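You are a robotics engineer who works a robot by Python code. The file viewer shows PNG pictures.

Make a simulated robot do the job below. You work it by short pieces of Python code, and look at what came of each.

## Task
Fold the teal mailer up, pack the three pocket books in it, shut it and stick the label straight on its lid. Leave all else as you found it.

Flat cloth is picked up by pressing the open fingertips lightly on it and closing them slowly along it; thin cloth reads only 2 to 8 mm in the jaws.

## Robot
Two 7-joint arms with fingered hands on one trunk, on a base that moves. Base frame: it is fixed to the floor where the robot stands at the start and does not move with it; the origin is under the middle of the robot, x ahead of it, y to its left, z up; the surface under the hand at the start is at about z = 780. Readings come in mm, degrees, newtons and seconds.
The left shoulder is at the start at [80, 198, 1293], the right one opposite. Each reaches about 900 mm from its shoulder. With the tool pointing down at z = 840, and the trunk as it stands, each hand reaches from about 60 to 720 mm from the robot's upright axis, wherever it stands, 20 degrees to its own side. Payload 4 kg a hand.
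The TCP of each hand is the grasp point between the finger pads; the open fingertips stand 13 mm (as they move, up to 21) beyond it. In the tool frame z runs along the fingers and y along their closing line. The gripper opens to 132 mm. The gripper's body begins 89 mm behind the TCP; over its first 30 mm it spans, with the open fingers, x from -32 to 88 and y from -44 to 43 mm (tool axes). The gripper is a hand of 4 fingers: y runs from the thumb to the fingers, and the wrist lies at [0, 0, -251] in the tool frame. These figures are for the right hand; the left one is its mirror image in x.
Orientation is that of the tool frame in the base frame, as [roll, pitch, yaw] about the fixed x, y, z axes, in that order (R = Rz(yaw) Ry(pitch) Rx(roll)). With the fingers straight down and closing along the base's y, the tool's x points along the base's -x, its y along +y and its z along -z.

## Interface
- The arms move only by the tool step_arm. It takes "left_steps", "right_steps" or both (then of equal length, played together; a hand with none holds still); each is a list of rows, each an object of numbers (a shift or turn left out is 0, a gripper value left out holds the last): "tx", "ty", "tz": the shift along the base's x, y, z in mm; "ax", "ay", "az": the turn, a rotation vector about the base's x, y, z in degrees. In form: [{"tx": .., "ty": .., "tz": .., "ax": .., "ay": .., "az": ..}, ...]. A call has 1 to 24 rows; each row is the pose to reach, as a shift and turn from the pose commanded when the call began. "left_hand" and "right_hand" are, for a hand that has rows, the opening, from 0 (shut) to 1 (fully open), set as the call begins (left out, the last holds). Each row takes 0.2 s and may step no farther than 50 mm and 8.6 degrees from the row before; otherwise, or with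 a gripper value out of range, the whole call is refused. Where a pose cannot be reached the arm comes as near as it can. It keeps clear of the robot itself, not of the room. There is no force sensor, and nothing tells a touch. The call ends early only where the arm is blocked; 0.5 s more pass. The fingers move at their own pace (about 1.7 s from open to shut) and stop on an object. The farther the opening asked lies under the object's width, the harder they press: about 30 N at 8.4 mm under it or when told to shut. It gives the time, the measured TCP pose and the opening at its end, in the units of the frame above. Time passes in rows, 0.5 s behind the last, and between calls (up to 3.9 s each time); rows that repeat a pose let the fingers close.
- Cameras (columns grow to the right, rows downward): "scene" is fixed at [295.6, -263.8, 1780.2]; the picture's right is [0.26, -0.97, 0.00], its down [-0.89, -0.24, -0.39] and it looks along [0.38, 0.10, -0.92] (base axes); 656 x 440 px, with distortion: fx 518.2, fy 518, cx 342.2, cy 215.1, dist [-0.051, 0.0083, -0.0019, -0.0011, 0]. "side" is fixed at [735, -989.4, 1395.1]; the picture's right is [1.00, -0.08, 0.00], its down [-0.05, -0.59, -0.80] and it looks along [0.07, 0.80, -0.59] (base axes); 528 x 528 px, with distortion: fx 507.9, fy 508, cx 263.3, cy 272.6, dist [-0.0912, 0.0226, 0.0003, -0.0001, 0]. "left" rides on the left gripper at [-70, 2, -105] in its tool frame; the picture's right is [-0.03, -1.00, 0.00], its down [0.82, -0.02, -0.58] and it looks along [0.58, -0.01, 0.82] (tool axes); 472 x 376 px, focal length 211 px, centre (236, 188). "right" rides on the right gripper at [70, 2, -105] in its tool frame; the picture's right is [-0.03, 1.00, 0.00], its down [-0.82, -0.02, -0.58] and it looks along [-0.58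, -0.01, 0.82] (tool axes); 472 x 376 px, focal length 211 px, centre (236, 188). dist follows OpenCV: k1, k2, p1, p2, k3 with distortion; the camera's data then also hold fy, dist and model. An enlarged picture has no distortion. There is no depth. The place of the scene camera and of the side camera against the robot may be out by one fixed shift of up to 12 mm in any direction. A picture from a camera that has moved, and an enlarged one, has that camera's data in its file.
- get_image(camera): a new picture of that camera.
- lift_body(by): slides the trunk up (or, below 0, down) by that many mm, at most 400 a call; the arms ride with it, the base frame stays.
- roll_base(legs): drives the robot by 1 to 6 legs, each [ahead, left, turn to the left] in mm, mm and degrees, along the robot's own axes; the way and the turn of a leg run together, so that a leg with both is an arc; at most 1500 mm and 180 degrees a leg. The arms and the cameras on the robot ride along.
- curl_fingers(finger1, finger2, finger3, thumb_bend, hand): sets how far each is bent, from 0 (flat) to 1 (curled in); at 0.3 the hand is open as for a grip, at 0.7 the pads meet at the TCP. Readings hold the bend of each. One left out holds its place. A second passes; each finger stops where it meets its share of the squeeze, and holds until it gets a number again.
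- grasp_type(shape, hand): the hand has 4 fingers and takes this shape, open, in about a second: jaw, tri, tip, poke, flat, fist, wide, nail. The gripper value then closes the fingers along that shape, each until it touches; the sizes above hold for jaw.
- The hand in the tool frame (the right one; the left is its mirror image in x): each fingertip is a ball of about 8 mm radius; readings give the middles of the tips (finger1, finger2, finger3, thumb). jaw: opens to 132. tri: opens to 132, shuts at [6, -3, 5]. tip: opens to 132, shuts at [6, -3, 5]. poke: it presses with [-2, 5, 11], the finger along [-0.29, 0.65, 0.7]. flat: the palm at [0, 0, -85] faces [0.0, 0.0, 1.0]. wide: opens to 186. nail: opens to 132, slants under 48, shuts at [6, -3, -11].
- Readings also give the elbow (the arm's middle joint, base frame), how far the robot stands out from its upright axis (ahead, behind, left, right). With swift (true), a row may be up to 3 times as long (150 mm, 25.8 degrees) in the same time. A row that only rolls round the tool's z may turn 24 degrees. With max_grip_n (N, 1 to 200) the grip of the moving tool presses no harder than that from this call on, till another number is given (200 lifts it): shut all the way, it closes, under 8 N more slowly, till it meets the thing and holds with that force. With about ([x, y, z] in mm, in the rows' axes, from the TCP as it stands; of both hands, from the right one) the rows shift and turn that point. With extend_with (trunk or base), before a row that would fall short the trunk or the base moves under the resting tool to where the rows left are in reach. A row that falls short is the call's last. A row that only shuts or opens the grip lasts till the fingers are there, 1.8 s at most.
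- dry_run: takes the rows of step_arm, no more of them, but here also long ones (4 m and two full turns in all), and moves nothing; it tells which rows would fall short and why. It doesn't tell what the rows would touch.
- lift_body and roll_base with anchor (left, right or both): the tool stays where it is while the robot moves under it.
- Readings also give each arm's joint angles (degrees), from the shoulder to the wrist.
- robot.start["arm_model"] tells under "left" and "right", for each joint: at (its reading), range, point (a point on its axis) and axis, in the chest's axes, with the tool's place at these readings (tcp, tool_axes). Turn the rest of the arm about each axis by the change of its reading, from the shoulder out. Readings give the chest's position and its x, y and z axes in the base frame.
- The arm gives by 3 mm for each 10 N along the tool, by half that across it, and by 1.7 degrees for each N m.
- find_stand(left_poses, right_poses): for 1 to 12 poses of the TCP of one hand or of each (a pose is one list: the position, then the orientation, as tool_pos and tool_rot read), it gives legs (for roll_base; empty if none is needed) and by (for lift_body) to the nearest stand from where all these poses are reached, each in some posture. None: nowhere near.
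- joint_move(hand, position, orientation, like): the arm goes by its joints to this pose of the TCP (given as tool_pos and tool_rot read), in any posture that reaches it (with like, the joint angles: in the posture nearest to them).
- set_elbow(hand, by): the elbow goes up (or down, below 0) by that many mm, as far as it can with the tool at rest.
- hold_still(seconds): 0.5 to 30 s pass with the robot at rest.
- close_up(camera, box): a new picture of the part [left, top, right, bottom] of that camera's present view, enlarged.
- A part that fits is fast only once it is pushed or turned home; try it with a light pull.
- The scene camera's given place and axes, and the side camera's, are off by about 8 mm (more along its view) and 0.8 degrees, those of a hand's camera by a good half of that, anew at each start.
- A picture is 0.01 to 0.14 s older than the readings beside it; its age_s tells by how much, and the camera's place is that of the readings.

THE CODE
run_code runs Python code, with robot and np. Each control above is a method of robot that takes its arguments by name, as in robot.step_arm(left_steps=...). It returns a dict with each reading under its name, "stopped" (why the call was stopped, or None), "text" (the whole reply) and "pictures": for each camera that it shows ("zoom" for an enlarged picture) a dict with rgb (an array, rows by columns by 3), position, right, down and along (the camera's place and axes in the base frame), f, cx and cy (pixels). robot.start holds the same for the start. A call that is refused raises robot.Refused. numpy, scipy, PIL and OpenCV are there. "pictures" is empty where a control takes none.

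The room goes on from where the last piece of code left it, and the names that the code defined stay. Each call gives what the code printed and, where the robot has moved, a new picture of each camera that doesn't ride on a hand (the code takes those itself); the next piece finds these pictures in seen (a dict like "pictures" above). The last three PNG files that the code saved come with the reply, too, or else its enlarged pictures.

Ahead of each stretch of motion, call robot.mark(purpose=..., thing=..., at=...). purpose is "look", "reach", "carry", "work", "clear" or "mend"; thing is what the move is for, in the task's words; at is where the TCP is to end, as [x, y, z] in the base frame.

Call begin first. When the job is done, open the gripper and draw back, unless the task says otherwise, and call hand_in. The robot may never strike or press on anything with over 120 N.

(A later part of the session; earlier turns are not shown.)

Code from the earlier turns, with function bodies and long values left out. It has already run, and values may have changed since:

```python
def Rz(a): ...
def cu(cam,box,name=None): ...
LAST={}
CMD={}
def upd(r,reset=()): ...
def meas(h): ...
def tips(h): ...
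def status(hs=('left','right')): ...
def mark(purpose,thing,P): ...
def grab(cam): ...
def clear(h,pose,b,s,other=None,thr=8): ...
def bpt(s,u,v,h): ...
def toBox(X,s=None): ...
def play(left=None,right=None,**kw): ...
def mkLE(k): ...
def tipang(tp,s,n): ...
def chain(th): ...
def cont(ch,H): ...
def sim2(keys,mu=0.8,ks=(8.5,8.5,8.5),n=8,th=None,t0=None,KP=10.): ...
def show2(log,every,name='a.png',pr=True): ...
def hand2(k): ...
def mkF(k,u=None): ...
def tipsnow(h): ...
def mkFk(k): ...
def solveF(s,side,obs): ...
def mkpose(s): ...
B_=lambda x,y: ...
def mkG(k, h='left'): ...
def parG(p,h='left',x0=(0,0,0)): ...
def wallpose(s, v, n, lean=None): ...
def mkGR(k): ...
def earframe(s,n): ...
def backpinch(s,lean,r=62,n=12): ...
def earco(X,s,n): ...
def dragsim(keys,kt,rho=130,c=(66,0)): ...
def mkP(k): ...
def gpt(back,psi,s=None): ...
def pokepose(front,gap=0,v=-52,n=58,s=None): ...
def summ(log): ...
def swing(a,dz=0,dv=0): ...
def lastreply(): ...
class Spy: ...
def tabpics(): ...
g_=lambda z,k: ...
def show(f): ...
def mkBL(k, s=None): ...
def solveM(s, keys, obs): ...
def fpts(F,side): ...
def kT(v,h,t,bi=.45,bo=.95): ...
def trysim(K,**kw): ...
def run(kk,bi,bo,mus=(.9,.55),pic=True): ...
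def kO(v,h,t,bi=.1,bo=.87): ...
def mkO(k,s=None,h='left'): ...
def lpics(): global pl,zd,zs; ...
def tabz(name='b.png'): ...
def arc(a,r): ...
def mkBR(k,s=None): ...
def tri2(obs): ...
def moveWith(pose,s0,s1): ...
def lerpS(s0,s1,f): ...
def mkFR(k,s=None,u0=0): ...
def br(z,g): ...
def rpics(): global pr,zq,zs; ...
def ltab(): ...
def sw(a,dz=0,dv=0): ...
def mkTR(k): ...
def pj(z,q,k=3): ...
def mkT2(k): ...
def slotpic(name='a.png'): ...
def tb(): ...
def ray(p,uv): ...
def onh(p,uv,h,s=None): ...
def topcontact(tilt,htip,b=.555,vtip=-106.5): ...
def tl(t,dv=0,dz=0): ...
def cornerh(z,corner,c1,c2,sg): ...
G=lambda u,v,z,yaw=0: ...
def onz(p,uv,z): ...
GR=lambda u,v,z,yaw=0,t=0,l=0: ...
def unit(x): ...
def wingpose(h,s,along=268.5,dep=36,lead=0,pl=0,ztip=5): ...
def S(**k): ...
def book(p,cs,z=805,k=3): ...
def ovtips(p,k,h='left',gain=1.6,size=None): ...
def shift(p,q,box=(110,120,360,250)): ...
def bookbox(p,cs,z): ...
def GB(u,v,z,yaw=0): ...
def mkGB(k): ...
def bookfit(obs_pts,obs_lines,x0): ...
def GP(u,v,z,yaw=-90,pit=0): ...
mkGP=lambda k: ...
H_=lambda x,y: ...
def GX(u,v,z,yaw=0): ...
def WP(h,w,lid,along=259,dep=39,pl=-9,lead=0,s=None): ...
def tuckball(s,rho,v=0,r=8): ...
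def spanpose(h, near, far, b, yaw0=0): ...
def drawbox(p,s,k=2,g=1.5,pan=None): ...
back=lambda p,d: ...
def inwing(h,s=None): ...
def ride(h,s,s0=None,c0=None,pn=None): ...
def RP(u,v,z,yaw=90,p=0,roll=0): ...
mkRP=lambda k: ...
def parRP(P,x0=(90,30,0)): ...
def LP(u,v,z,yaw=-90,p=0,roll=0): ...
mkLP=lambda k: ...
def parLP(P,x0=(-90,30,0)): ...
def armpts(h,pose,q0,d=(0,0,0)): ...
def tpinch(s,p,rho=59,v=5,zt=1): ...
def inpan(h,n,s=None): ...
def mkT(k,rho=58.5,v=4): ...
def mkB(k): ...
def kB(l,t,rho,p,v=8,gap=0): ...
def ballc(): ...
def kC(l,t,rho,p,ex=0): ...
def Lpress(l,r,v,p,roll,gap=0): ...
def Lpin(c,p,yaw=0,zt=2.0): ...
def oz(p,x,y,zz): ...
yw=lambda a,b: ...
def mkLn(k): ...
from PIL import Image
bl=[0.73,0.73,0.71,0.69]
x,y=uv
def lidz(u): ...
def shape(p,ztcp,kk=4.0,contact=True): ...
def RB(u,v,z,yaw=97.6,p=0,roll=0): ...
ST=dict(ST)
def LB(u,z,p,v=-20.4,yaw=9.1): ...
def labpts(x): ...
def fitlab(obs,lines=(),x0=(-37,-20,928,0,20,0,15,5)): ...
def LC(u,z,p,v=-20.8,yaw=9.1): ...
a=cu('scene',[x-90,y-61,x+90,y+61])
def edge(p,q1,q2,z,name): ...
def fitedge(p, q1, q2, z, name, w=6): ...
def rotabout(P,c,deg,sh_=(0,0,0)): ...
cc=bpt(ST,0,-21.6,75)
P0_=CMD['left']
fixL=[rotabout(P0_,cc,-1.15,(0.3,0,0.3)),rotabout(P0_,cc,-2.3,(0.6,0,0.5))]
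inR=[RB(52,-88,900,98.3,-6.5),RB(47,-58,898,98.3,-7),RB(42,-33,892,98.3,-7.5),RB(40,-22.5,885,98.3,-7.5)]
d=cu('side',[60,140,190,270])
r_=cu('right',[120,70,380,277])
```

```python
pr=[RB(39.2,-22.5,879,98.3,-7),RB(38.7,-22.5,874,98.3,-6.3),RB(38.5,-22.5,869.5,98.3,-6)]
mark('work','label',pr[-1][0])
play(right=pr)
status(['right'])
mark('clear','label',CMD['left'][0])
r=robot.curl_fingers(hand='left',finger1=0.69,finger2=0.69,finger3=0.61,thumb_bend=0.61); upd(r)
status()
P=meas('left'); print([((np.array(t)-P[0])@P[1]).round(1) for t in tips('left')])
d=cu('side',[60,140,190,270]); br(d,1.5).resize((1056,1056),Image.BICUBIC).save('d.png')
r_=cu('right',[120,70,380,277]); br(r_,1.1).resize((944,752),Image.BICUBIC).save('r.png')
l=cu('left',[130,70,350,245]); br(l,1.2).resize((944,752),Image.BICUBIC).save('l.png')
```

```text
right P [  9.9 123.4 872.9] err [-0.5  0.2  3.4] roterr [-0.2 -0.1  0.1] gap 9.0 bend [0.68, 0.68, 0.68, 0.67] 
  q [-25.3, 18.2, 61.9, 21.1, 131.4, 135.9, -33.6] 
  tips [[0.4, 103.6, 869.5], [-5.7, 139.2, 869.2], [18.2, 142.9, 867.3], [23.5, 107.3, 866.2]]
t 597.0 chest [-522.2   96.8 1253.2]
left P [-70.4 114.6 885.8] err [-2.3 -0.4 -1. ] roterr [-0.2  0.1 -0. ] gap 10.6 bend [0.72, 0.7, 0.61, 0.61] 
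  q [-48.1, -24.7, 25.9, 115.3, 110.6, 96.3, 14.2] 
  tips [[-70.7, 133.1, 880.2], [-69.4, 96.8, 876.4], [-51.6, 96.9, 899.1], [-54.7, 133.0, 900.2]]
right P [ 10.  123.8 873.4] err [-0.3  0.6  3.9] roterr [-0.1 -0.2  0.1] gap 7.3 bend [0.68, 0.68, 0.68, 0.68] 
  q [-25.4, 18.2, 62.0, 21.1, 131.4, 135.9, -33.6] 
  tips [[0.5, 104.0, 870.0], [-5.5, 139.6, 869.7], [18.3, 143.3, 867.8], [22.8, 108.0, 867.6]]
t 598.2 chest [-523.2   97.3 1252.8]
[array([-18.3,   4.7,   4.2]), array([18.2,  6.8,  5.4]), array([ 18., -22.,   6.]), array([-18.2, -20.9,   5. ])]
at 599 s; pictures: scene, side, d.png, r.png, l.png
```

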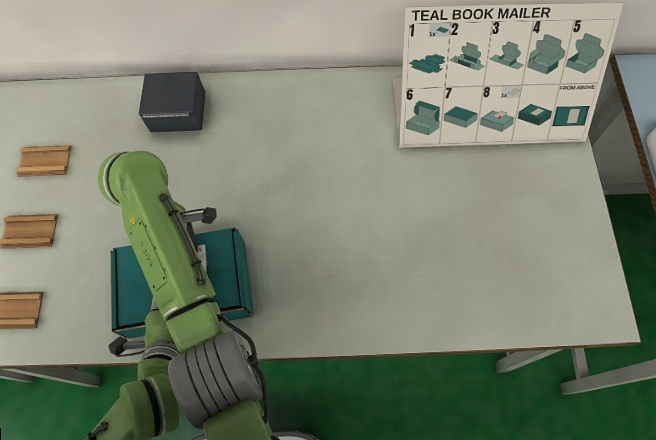

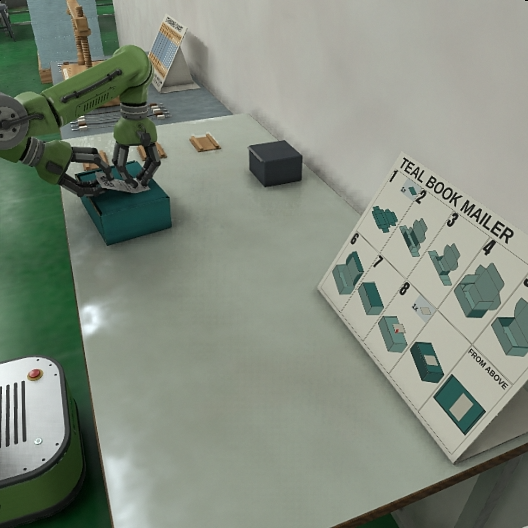

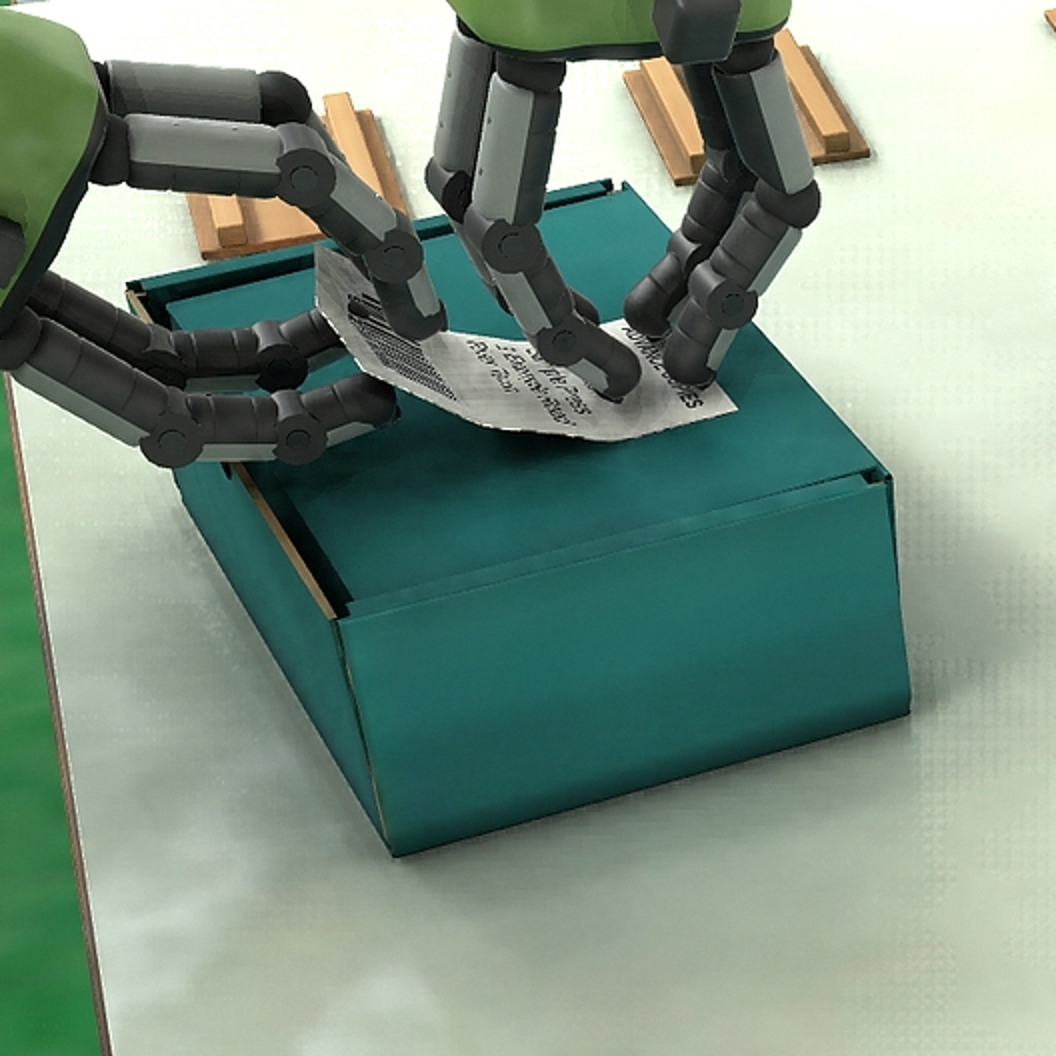

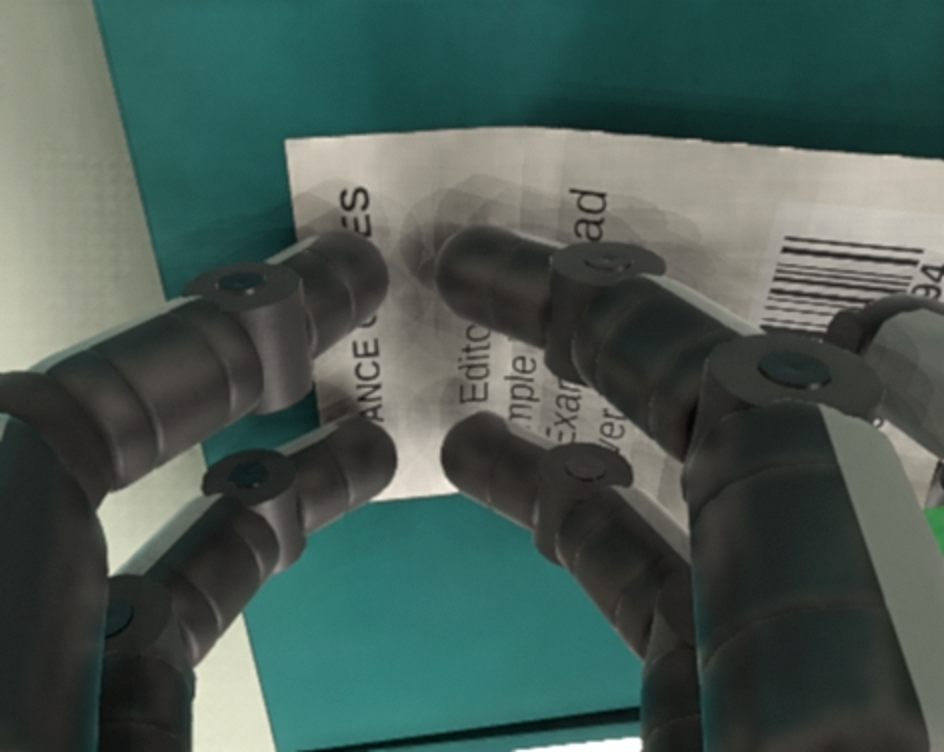

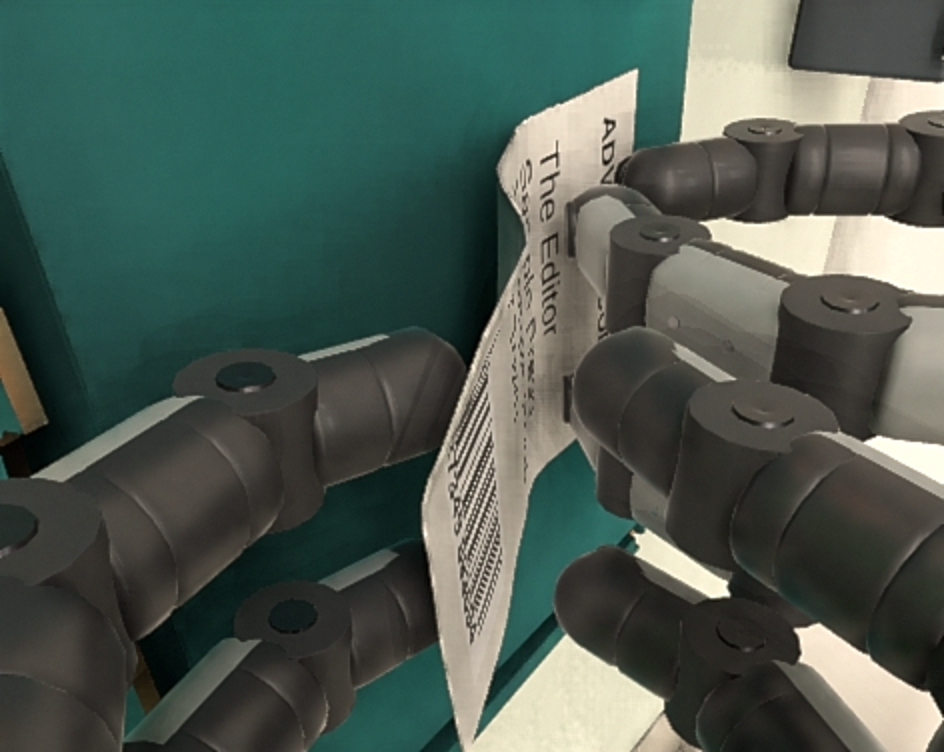

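```python
d2=cu('side',[85,158,155,228]); br(d2,1.3).resize((1056,1056),Image.BICUBIC).save('d2.png')
l=grab('left'); br(l,1.2).resize((944,752),Image.BICUBIC).save('l.png')
r3=grab('right'); br(r3,1.1).resize((944,752),Image.BICUBIC).save('r.png')
fitedge(r_,(286,141),(299,245),858.5,'right far'); fitedge(r_,(92,0),(166,290),859,'right lid'); fitedge(r_,(480,127),(286,141),858,'right edge')
```

```text
right far dir 98.16 mid [ 57.  -48.8  75.5] rms 0.03
right lid dir 98.45 mid [ 80.9 -57.3  76. ] rms 0.03
right edge dir 8.67 mid [ 41.3 -57.4  75. ] rms 0.05
at 599 s; pictures: d2.png, l.png, r.png
```

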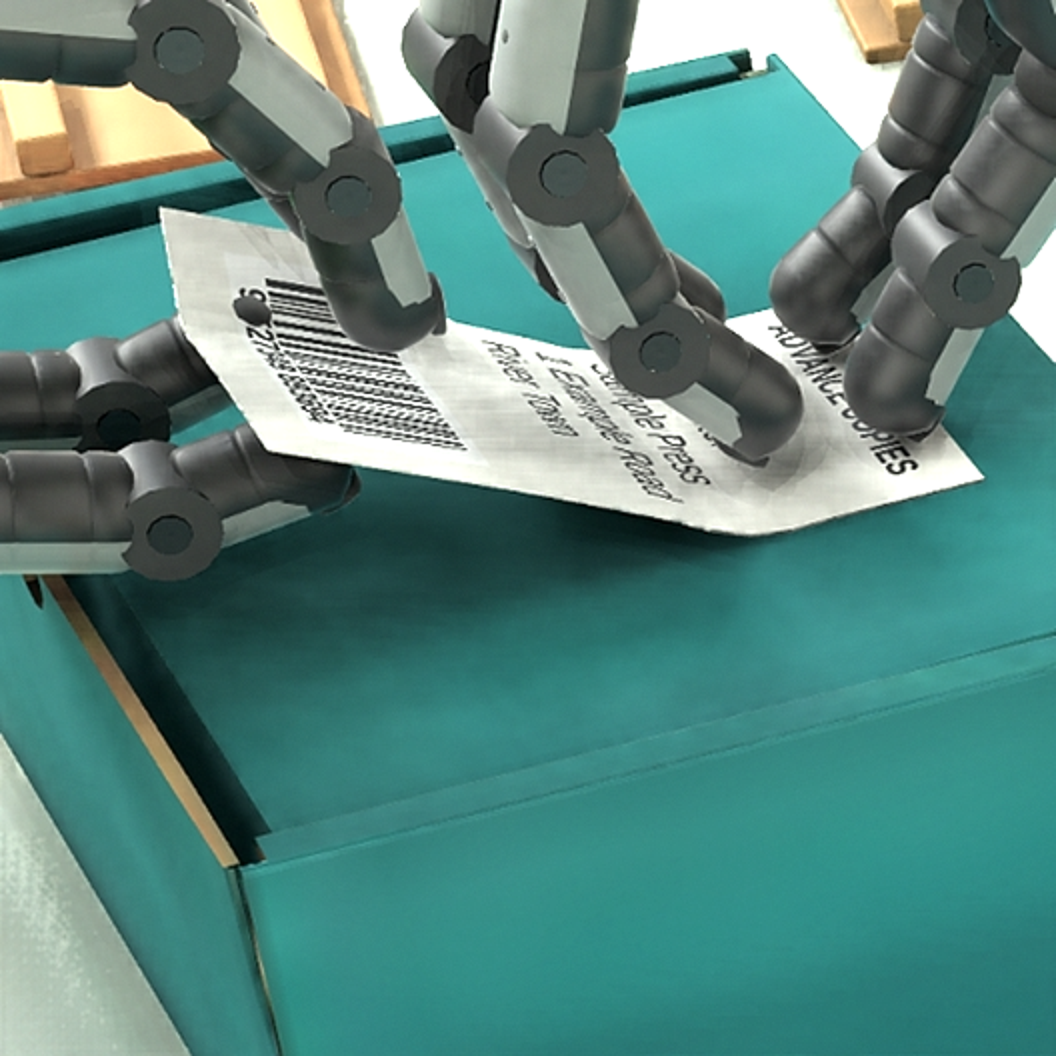

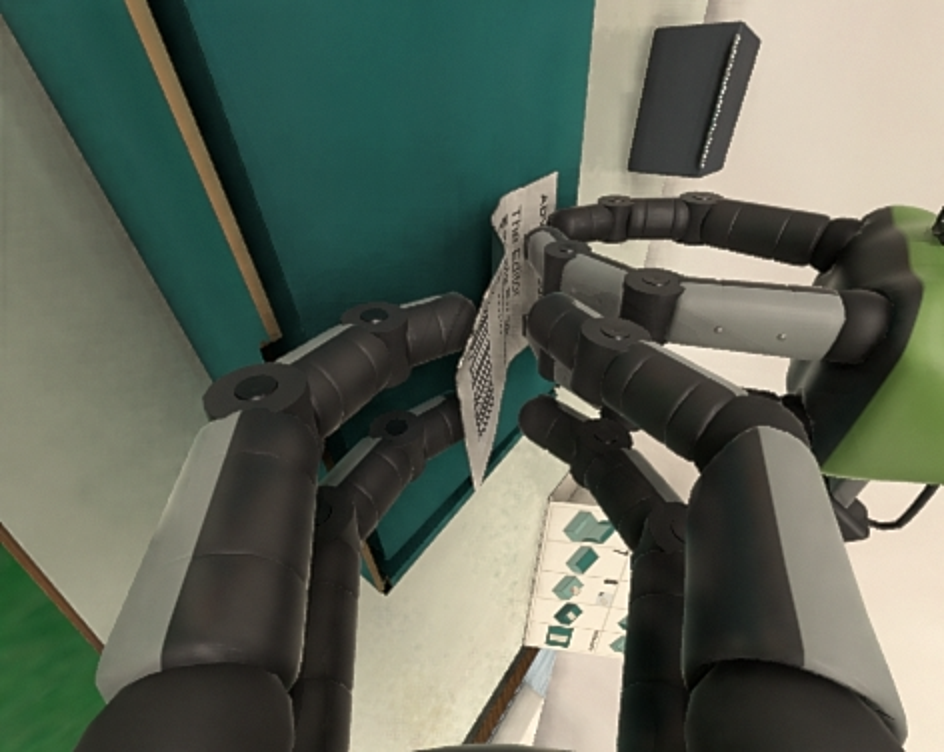

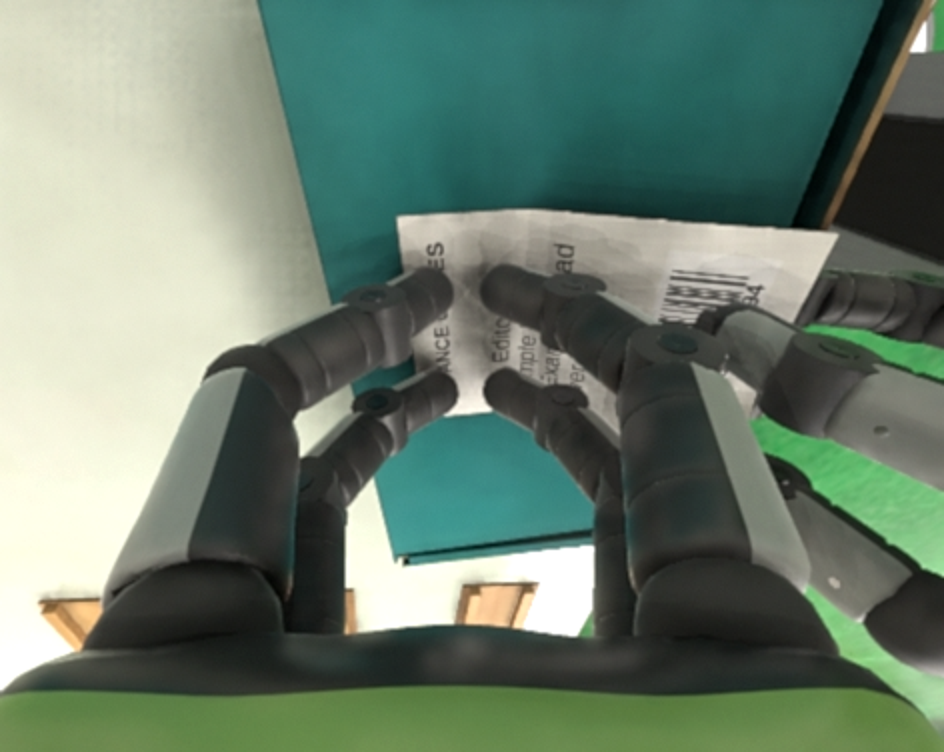

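```python
PL0=CMD['left']; ub=Rz(ST['yaw'])@np.array([1.,0,0])
def backL(s_,up): return (PL0[0]-ub*s_+[0,0,up],PL0[1])
pr=[RB(38.5,-22.5,866,98.3,-5.3)]
mark('clear','label',backL(7,1)[0])
play(left=[backL(0,0),backL(3,0.3),backL(7,1)],right=pr)
status()
P=meas('left'); print([((np.array(t)-P[0])@P[1]).round(1) for t in tips('left')])
d2=cu('side',[85,158,155,228]); br(d2,1.3).resize((1056,1056),Image.BICUBIC).save('d2.png')
l=cu('left',[130,70,350,245]); br(l,1.2).resize((944,752),Image.BICUBIC).save('l.png')
r_=cu('right',[120,70,380,277]); br(r_,1.1).resize((944,752),Image.BICUBIC).save('r.png')
```

```text
left P [-77.2 114.2 886.3] err [-2.1  0.2 -1.5] roterr [-0.2 -0.1  0. ] gap 14.5 bend [0.69, 0.7, 0.62, 0.61] 
  q [-49.3, -25.3, 26.0, 115.8, 109.6, 97.0, 14.7] 
  tips [[-76.9, 133.0, 876.2], [-76.1, 96.4, 876.9], [-58.3, 96.5, 899.6], [-61.5, 132.6, 900.7]]
right P [ 11.  122.9 873.5] err [ 0.6 -0.3  7.5] roterr [ 0.  -0.5  0.2] gap 8.0 bend [0.68, 0.68, 0.68, 0.67] 
  q [-25.5, 16.6, 62.6, 22.8, 131.8, 134.9, -32.9] 
  tips [[1.6, 103.0, 869.9], [-4.5, 138.6, 869.6], [19.4, 142.4, 868.1], [24.0, 105.9, 866.7]]
t 599.8 chest [-523.1   97.1 1252.9]
[array([-18.4,   8. ,   7.4]), array([18.2,  6.8,  5.4]), array([ 18., -22.,   6.]), array([-18.2, -20.9,   5. ])]
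at 600 s; pictures: scene, side, d2.png, l.png, r.png
```

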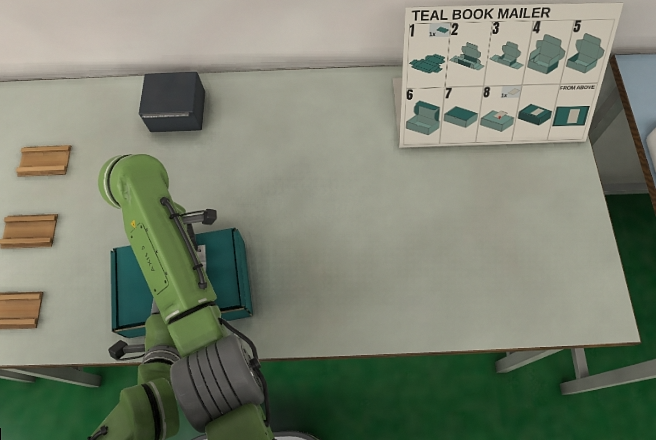

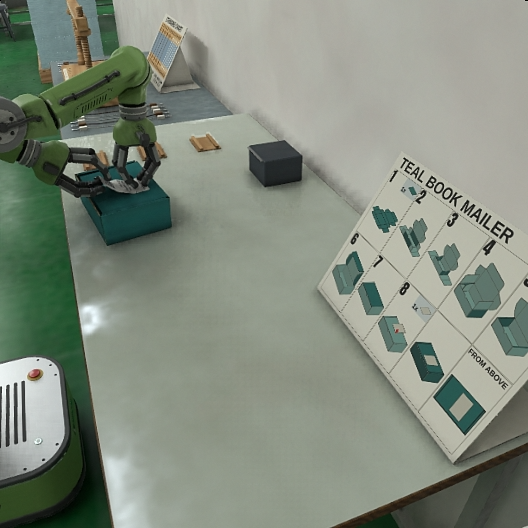

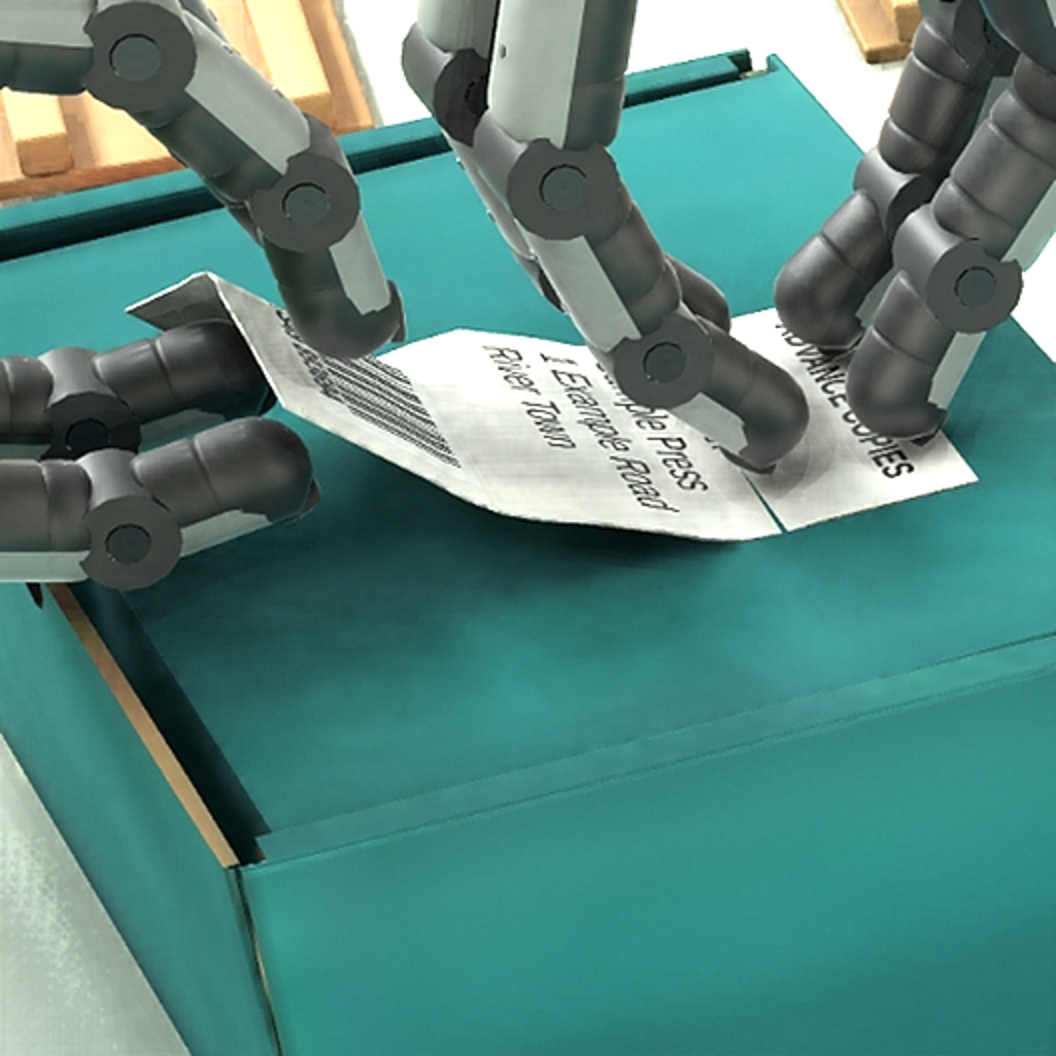

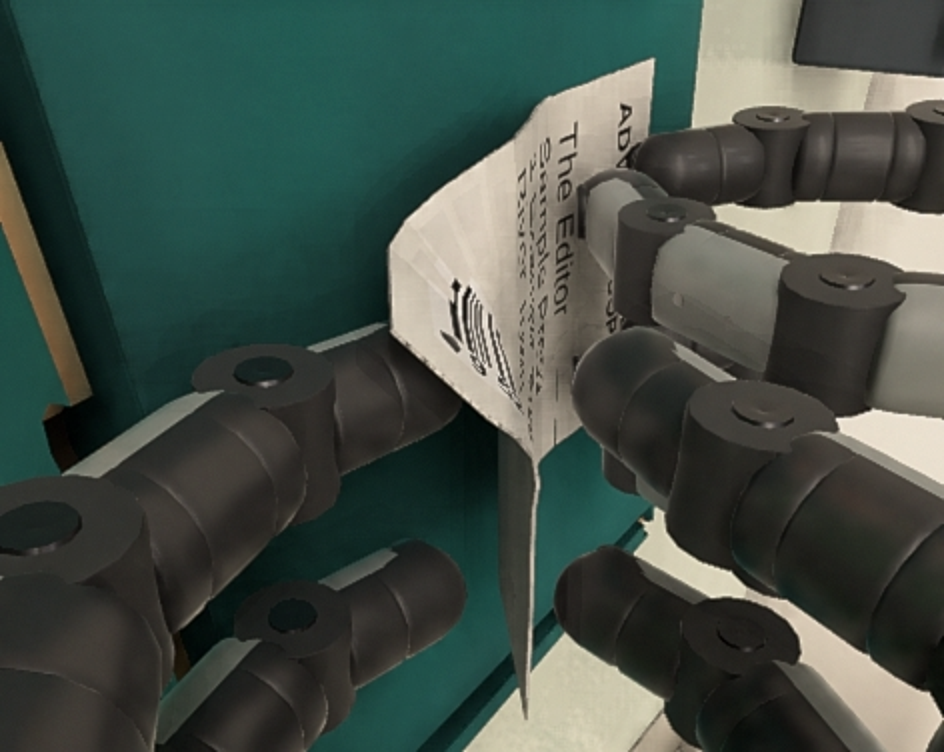

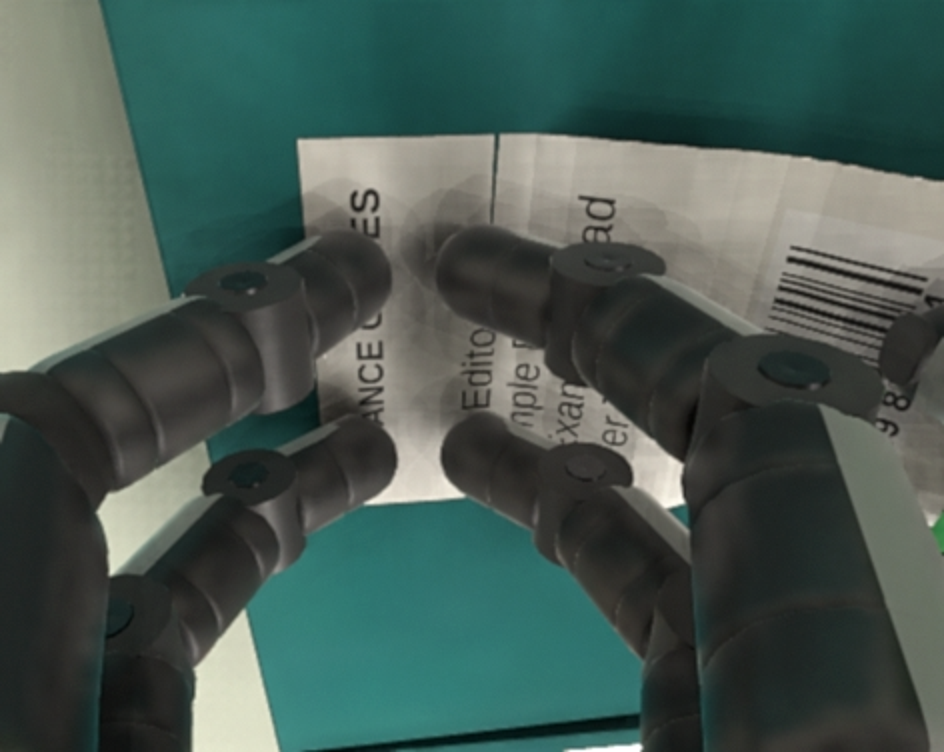

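```python
fitedge(r_,(298,139),(307,240),858.5,'right far'); fitedge(r_,(99,0),(170,290),859,'right lid'); fitedge(r_,(490,134),(298,139),858,'right edge')
for n,q1,q2 in (('NR',(283,407),(527,720)),('Nridge',(205,272),(537,462)),('NL',(128,310),(390,335))):
    X_=tri2([(d2,B_(*q1)),(l,B_(*q2))]); print(n,toBox(X_[0]).round(1),X_[1])
print([toBox(t).round(1) for t in np.array(tips('left'))])
d3=cu('side',[88,170,118,200]); br(d3,1.5).resize((1056,1056),Image.BICUBIC).save('d3.png')
l3=cu('left',[190,115,280,187]); br(l3,1.5).resize((944,752),Image.BICUBIC).save('l3.png')
a=cu('scene',[135,270,195,311]); br(a,1.4).resize((1312,888),Image.BICUBIC).save('a.png')
```

```text
right far dir 96.54 mid [ 55.8 -51.5  75.5] rms 0.04
right lid dir 98.44 mid [ 80.4 -59.2  76. ] rms 0.03
right edge dir 7.05 mid [ 40.3 -59.1  75. ] rms 0.05
NR [-48.1 -54.8 111.1] [-1.7  2.8  3.3 -1. ]
Nridge [-46.4  -5.3 112.1] [-2.   3.8  3.3 -0.9]
NL [-56.6  13.8  99.4] [-3.8  5.9  4.8 -1.5]
[array([-46.4,  -0.2,  93.2]), array([-50.9, -36.6,  93.9]), array([-33.3, -39. , 116.6]), array([-31.2,  -2.8, 117.7])]
at 600 s; pictures: d3.png, l3.png, a.png
```

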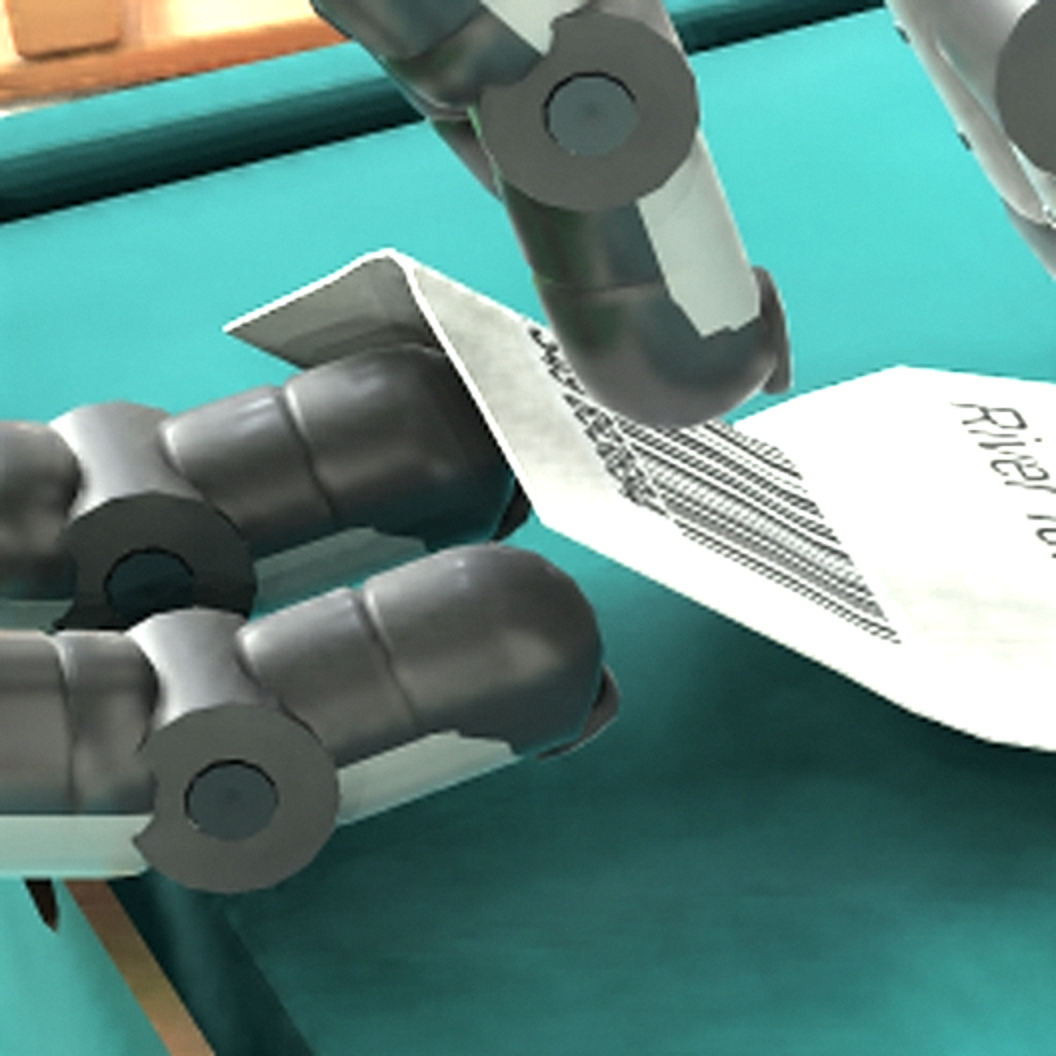

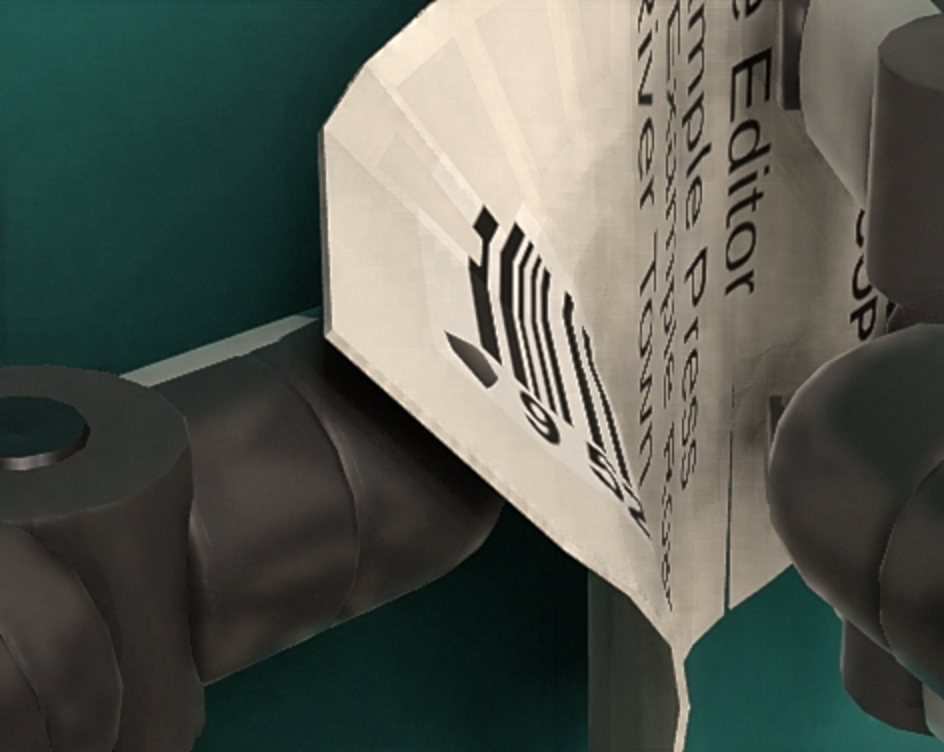

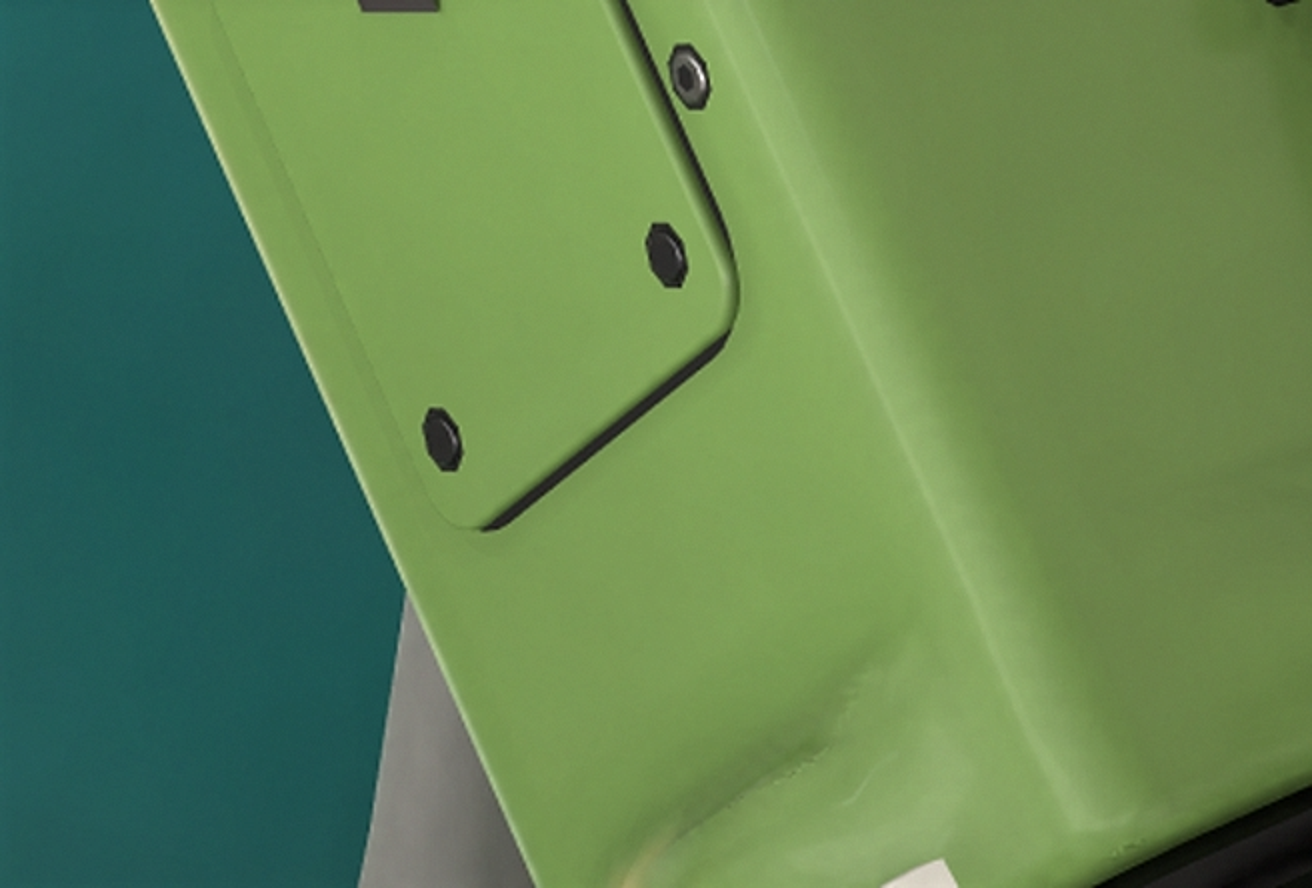

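```python
vb=Rz(ST['yaw'])@np.array([0,1.,0])
def backL(s_,up,left=0): return (PL0[0]-ub*s_+vb*left+[0,0,up],PL0[1])
mark('clear','label',backL(18,3,-1.5)[0])
play(left=[backL(18,3,-1.5)])
status()
P=meas('left'); print([((np.array(t)-P[0])@P[1]).round(1) for t in tips('left')])
d2=cu('side',[85,158,155,228]); br(d2,1.3).resize((1056,1056),Image.BICUBIC).save('d2.png')
l=cu('left',[130,70,350,245]); br(l,1.2).resize((944,752),Image.BICUBIC).save('l.png')
r_=cu('right',[120,70,380,277]); br(r_,1.1).resize((944,752),Image.BICUBIC).save('r.png')
```

```text
left P [-87.1 112.  889.6] err [-1.4  1.1 -0.2] roterr [-0.3 -0.1 -0.2] gap 13.3 bend [0.7, 0.7, 0.62, 0.61] 
  q [-51.4, -26.5, 26.4, 116.9, 107.8, 98.9, 15.1] 
  tips [[-86.9, 129.9, 880.6], [-86.1, 94.2, 880.3], [-68.4, 94.3, 903.0], [-71.4, 130.4, 904.0]]
right P [  9.7 124.1 872.8] err [-0.7  0.9  6.8] roterr [ 0.  -0.5  0.2] gap 6.2 bend [0.68, 0.68, 0.68, 0.68] 
  q [-25.5, 16.6, 62.7, 22.7, 131.8, 135.1, -32.9] 
  tips [[1.0, 104.6, 868.4], [-5.8, 139.9, 868.9], [18.1, 143.6, 867.4], [22.1, 107.0, 867.3]]
t 600.4 chest [-523.5   96.9 1252.9]
[array([-17.5,   7.1,   6.6]), array([18.2,  6.8,  5.4]), array([ 18., -22.,   6.]), array([-18.2, -20.9,   5. ])]
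at 601 s; pictures: scene, side, d2.png, l.png, r.png
```

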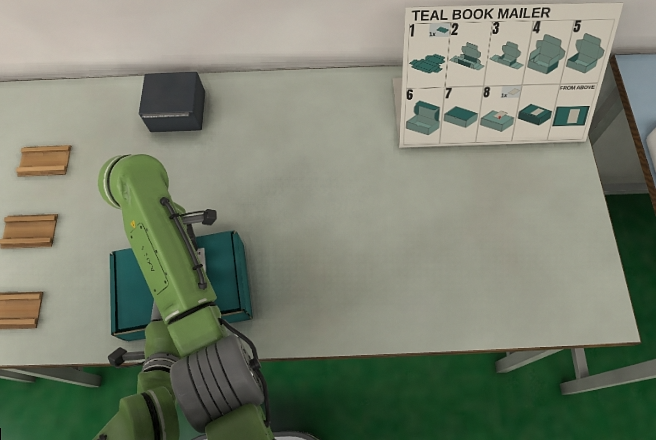

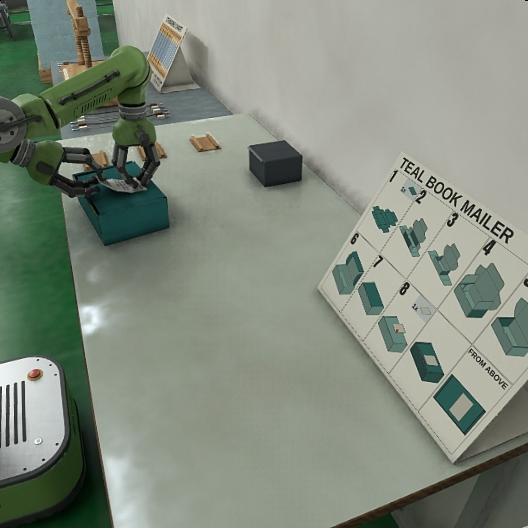

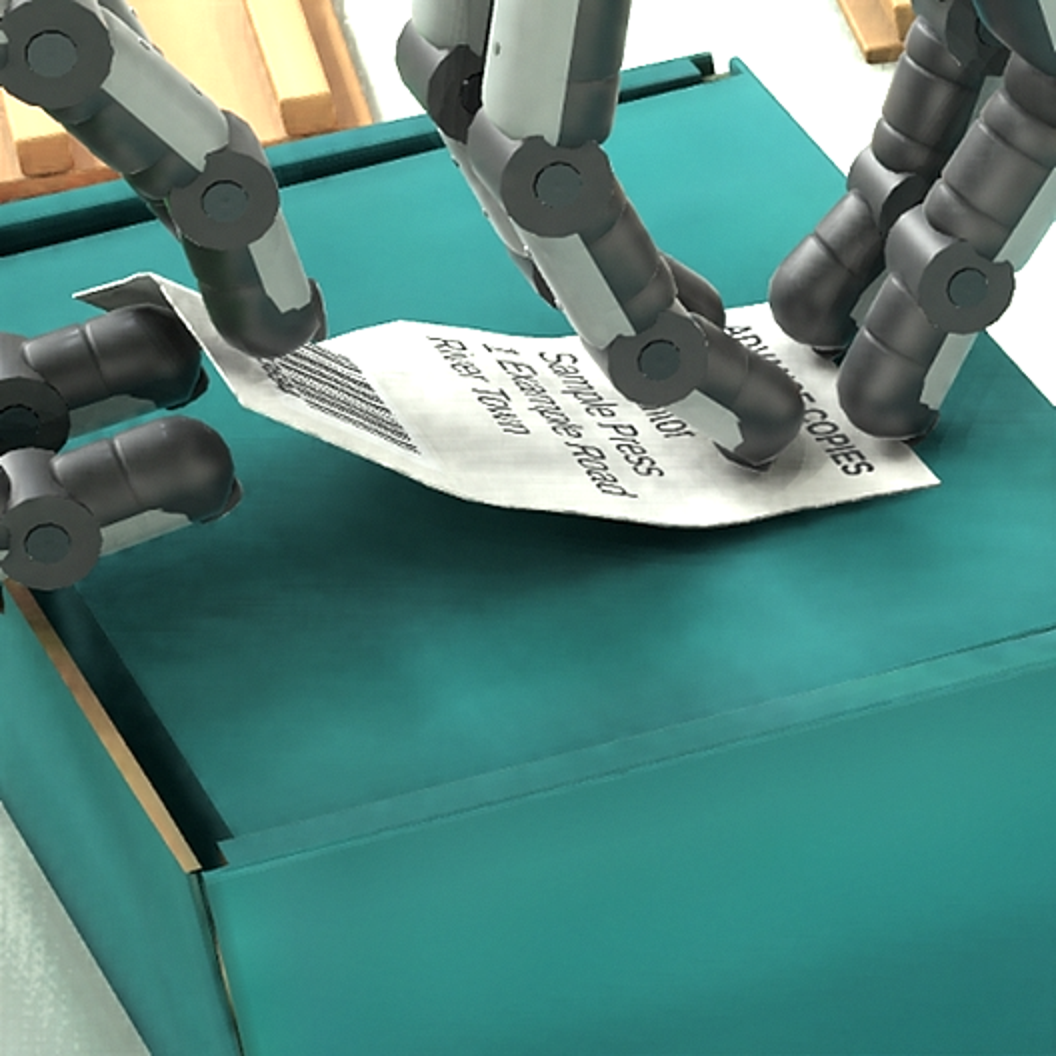

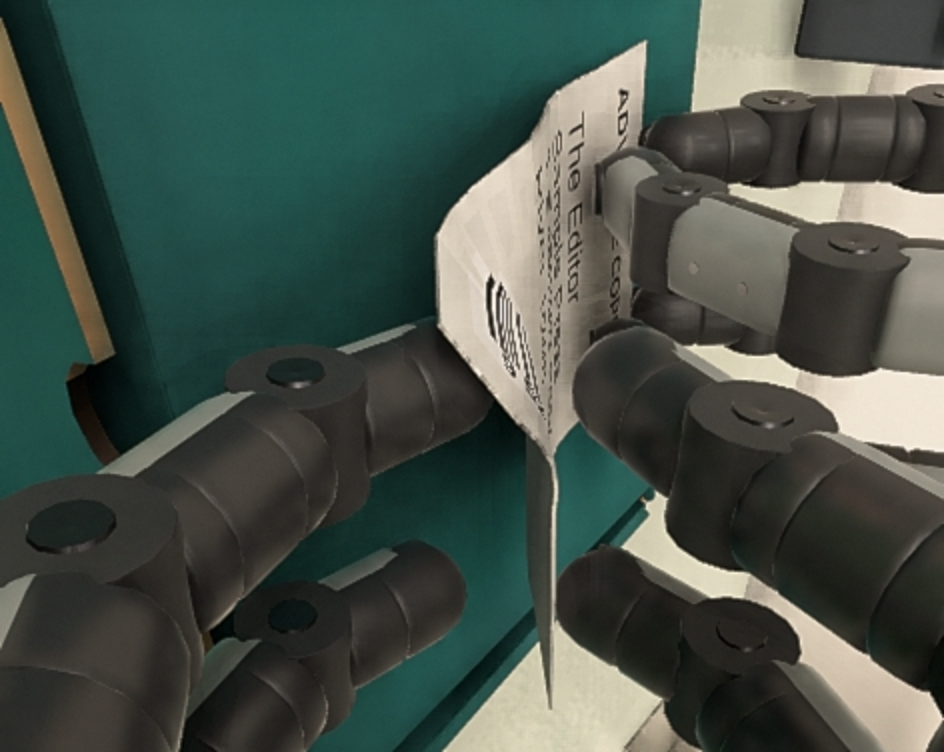

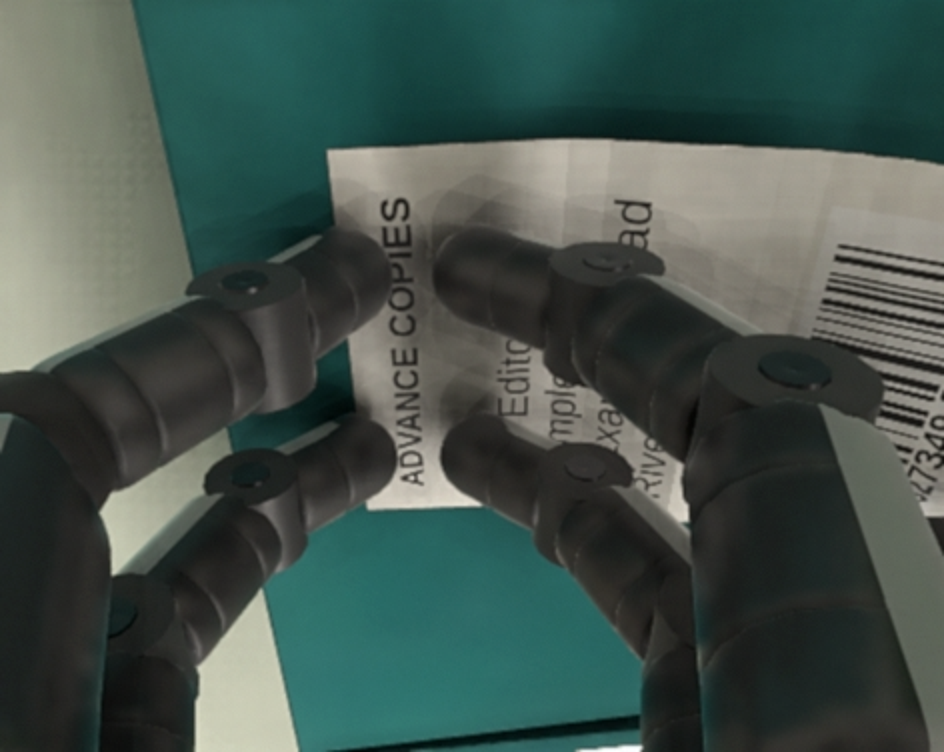

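```python
fitedge(r_,(328,150),(336,228),858.5,'right far'); fitedge(r_,(132,0),(190,270),859,'right lid'); fitedge(r_,(540,139),(328,150),858,'right edge')
edge(r_,(328,150),(369,510),858.5,'label'); edge(r_,(132,0),(300,750),859,'lid')
a=cu('scene',[x-90,y-61,x+90,y+61]); br(a,1.4).resize((1312,888),Image.BICUBIC).save('a.png')
l3=cu('left',[200,115,290,187]); br(l3,1.6).resize((944,752),Image.BICUBIC).save('l3.png')
d3=cu('side',[84,170,109,195]); br(d3,1.5).resize((1056,1056),Image.BICUBIC).save('d3.png')
print(LAST['text'][:1500] if 'text' in LAST else '')
```

```text
right far dir 99.45 mid [ 49.3 -51.   75.5] rms 0.03
right lid dir 98.68 mid [ 74.2 -60.3  76. ] rms 0.04
right edge dir 8.27 mid [ 32.3 -57.1  75. ] rms 0.05
label [ 49.1 -57.1  75.5] [47.5 19.3 75.5] 76.4 9.49
lid [ 74.1 -78.8  76. ] [ 72.6 107.4  76. ] 186.2 8.75
at 601 s; pictures: a.png, l3.png, d3.png
```

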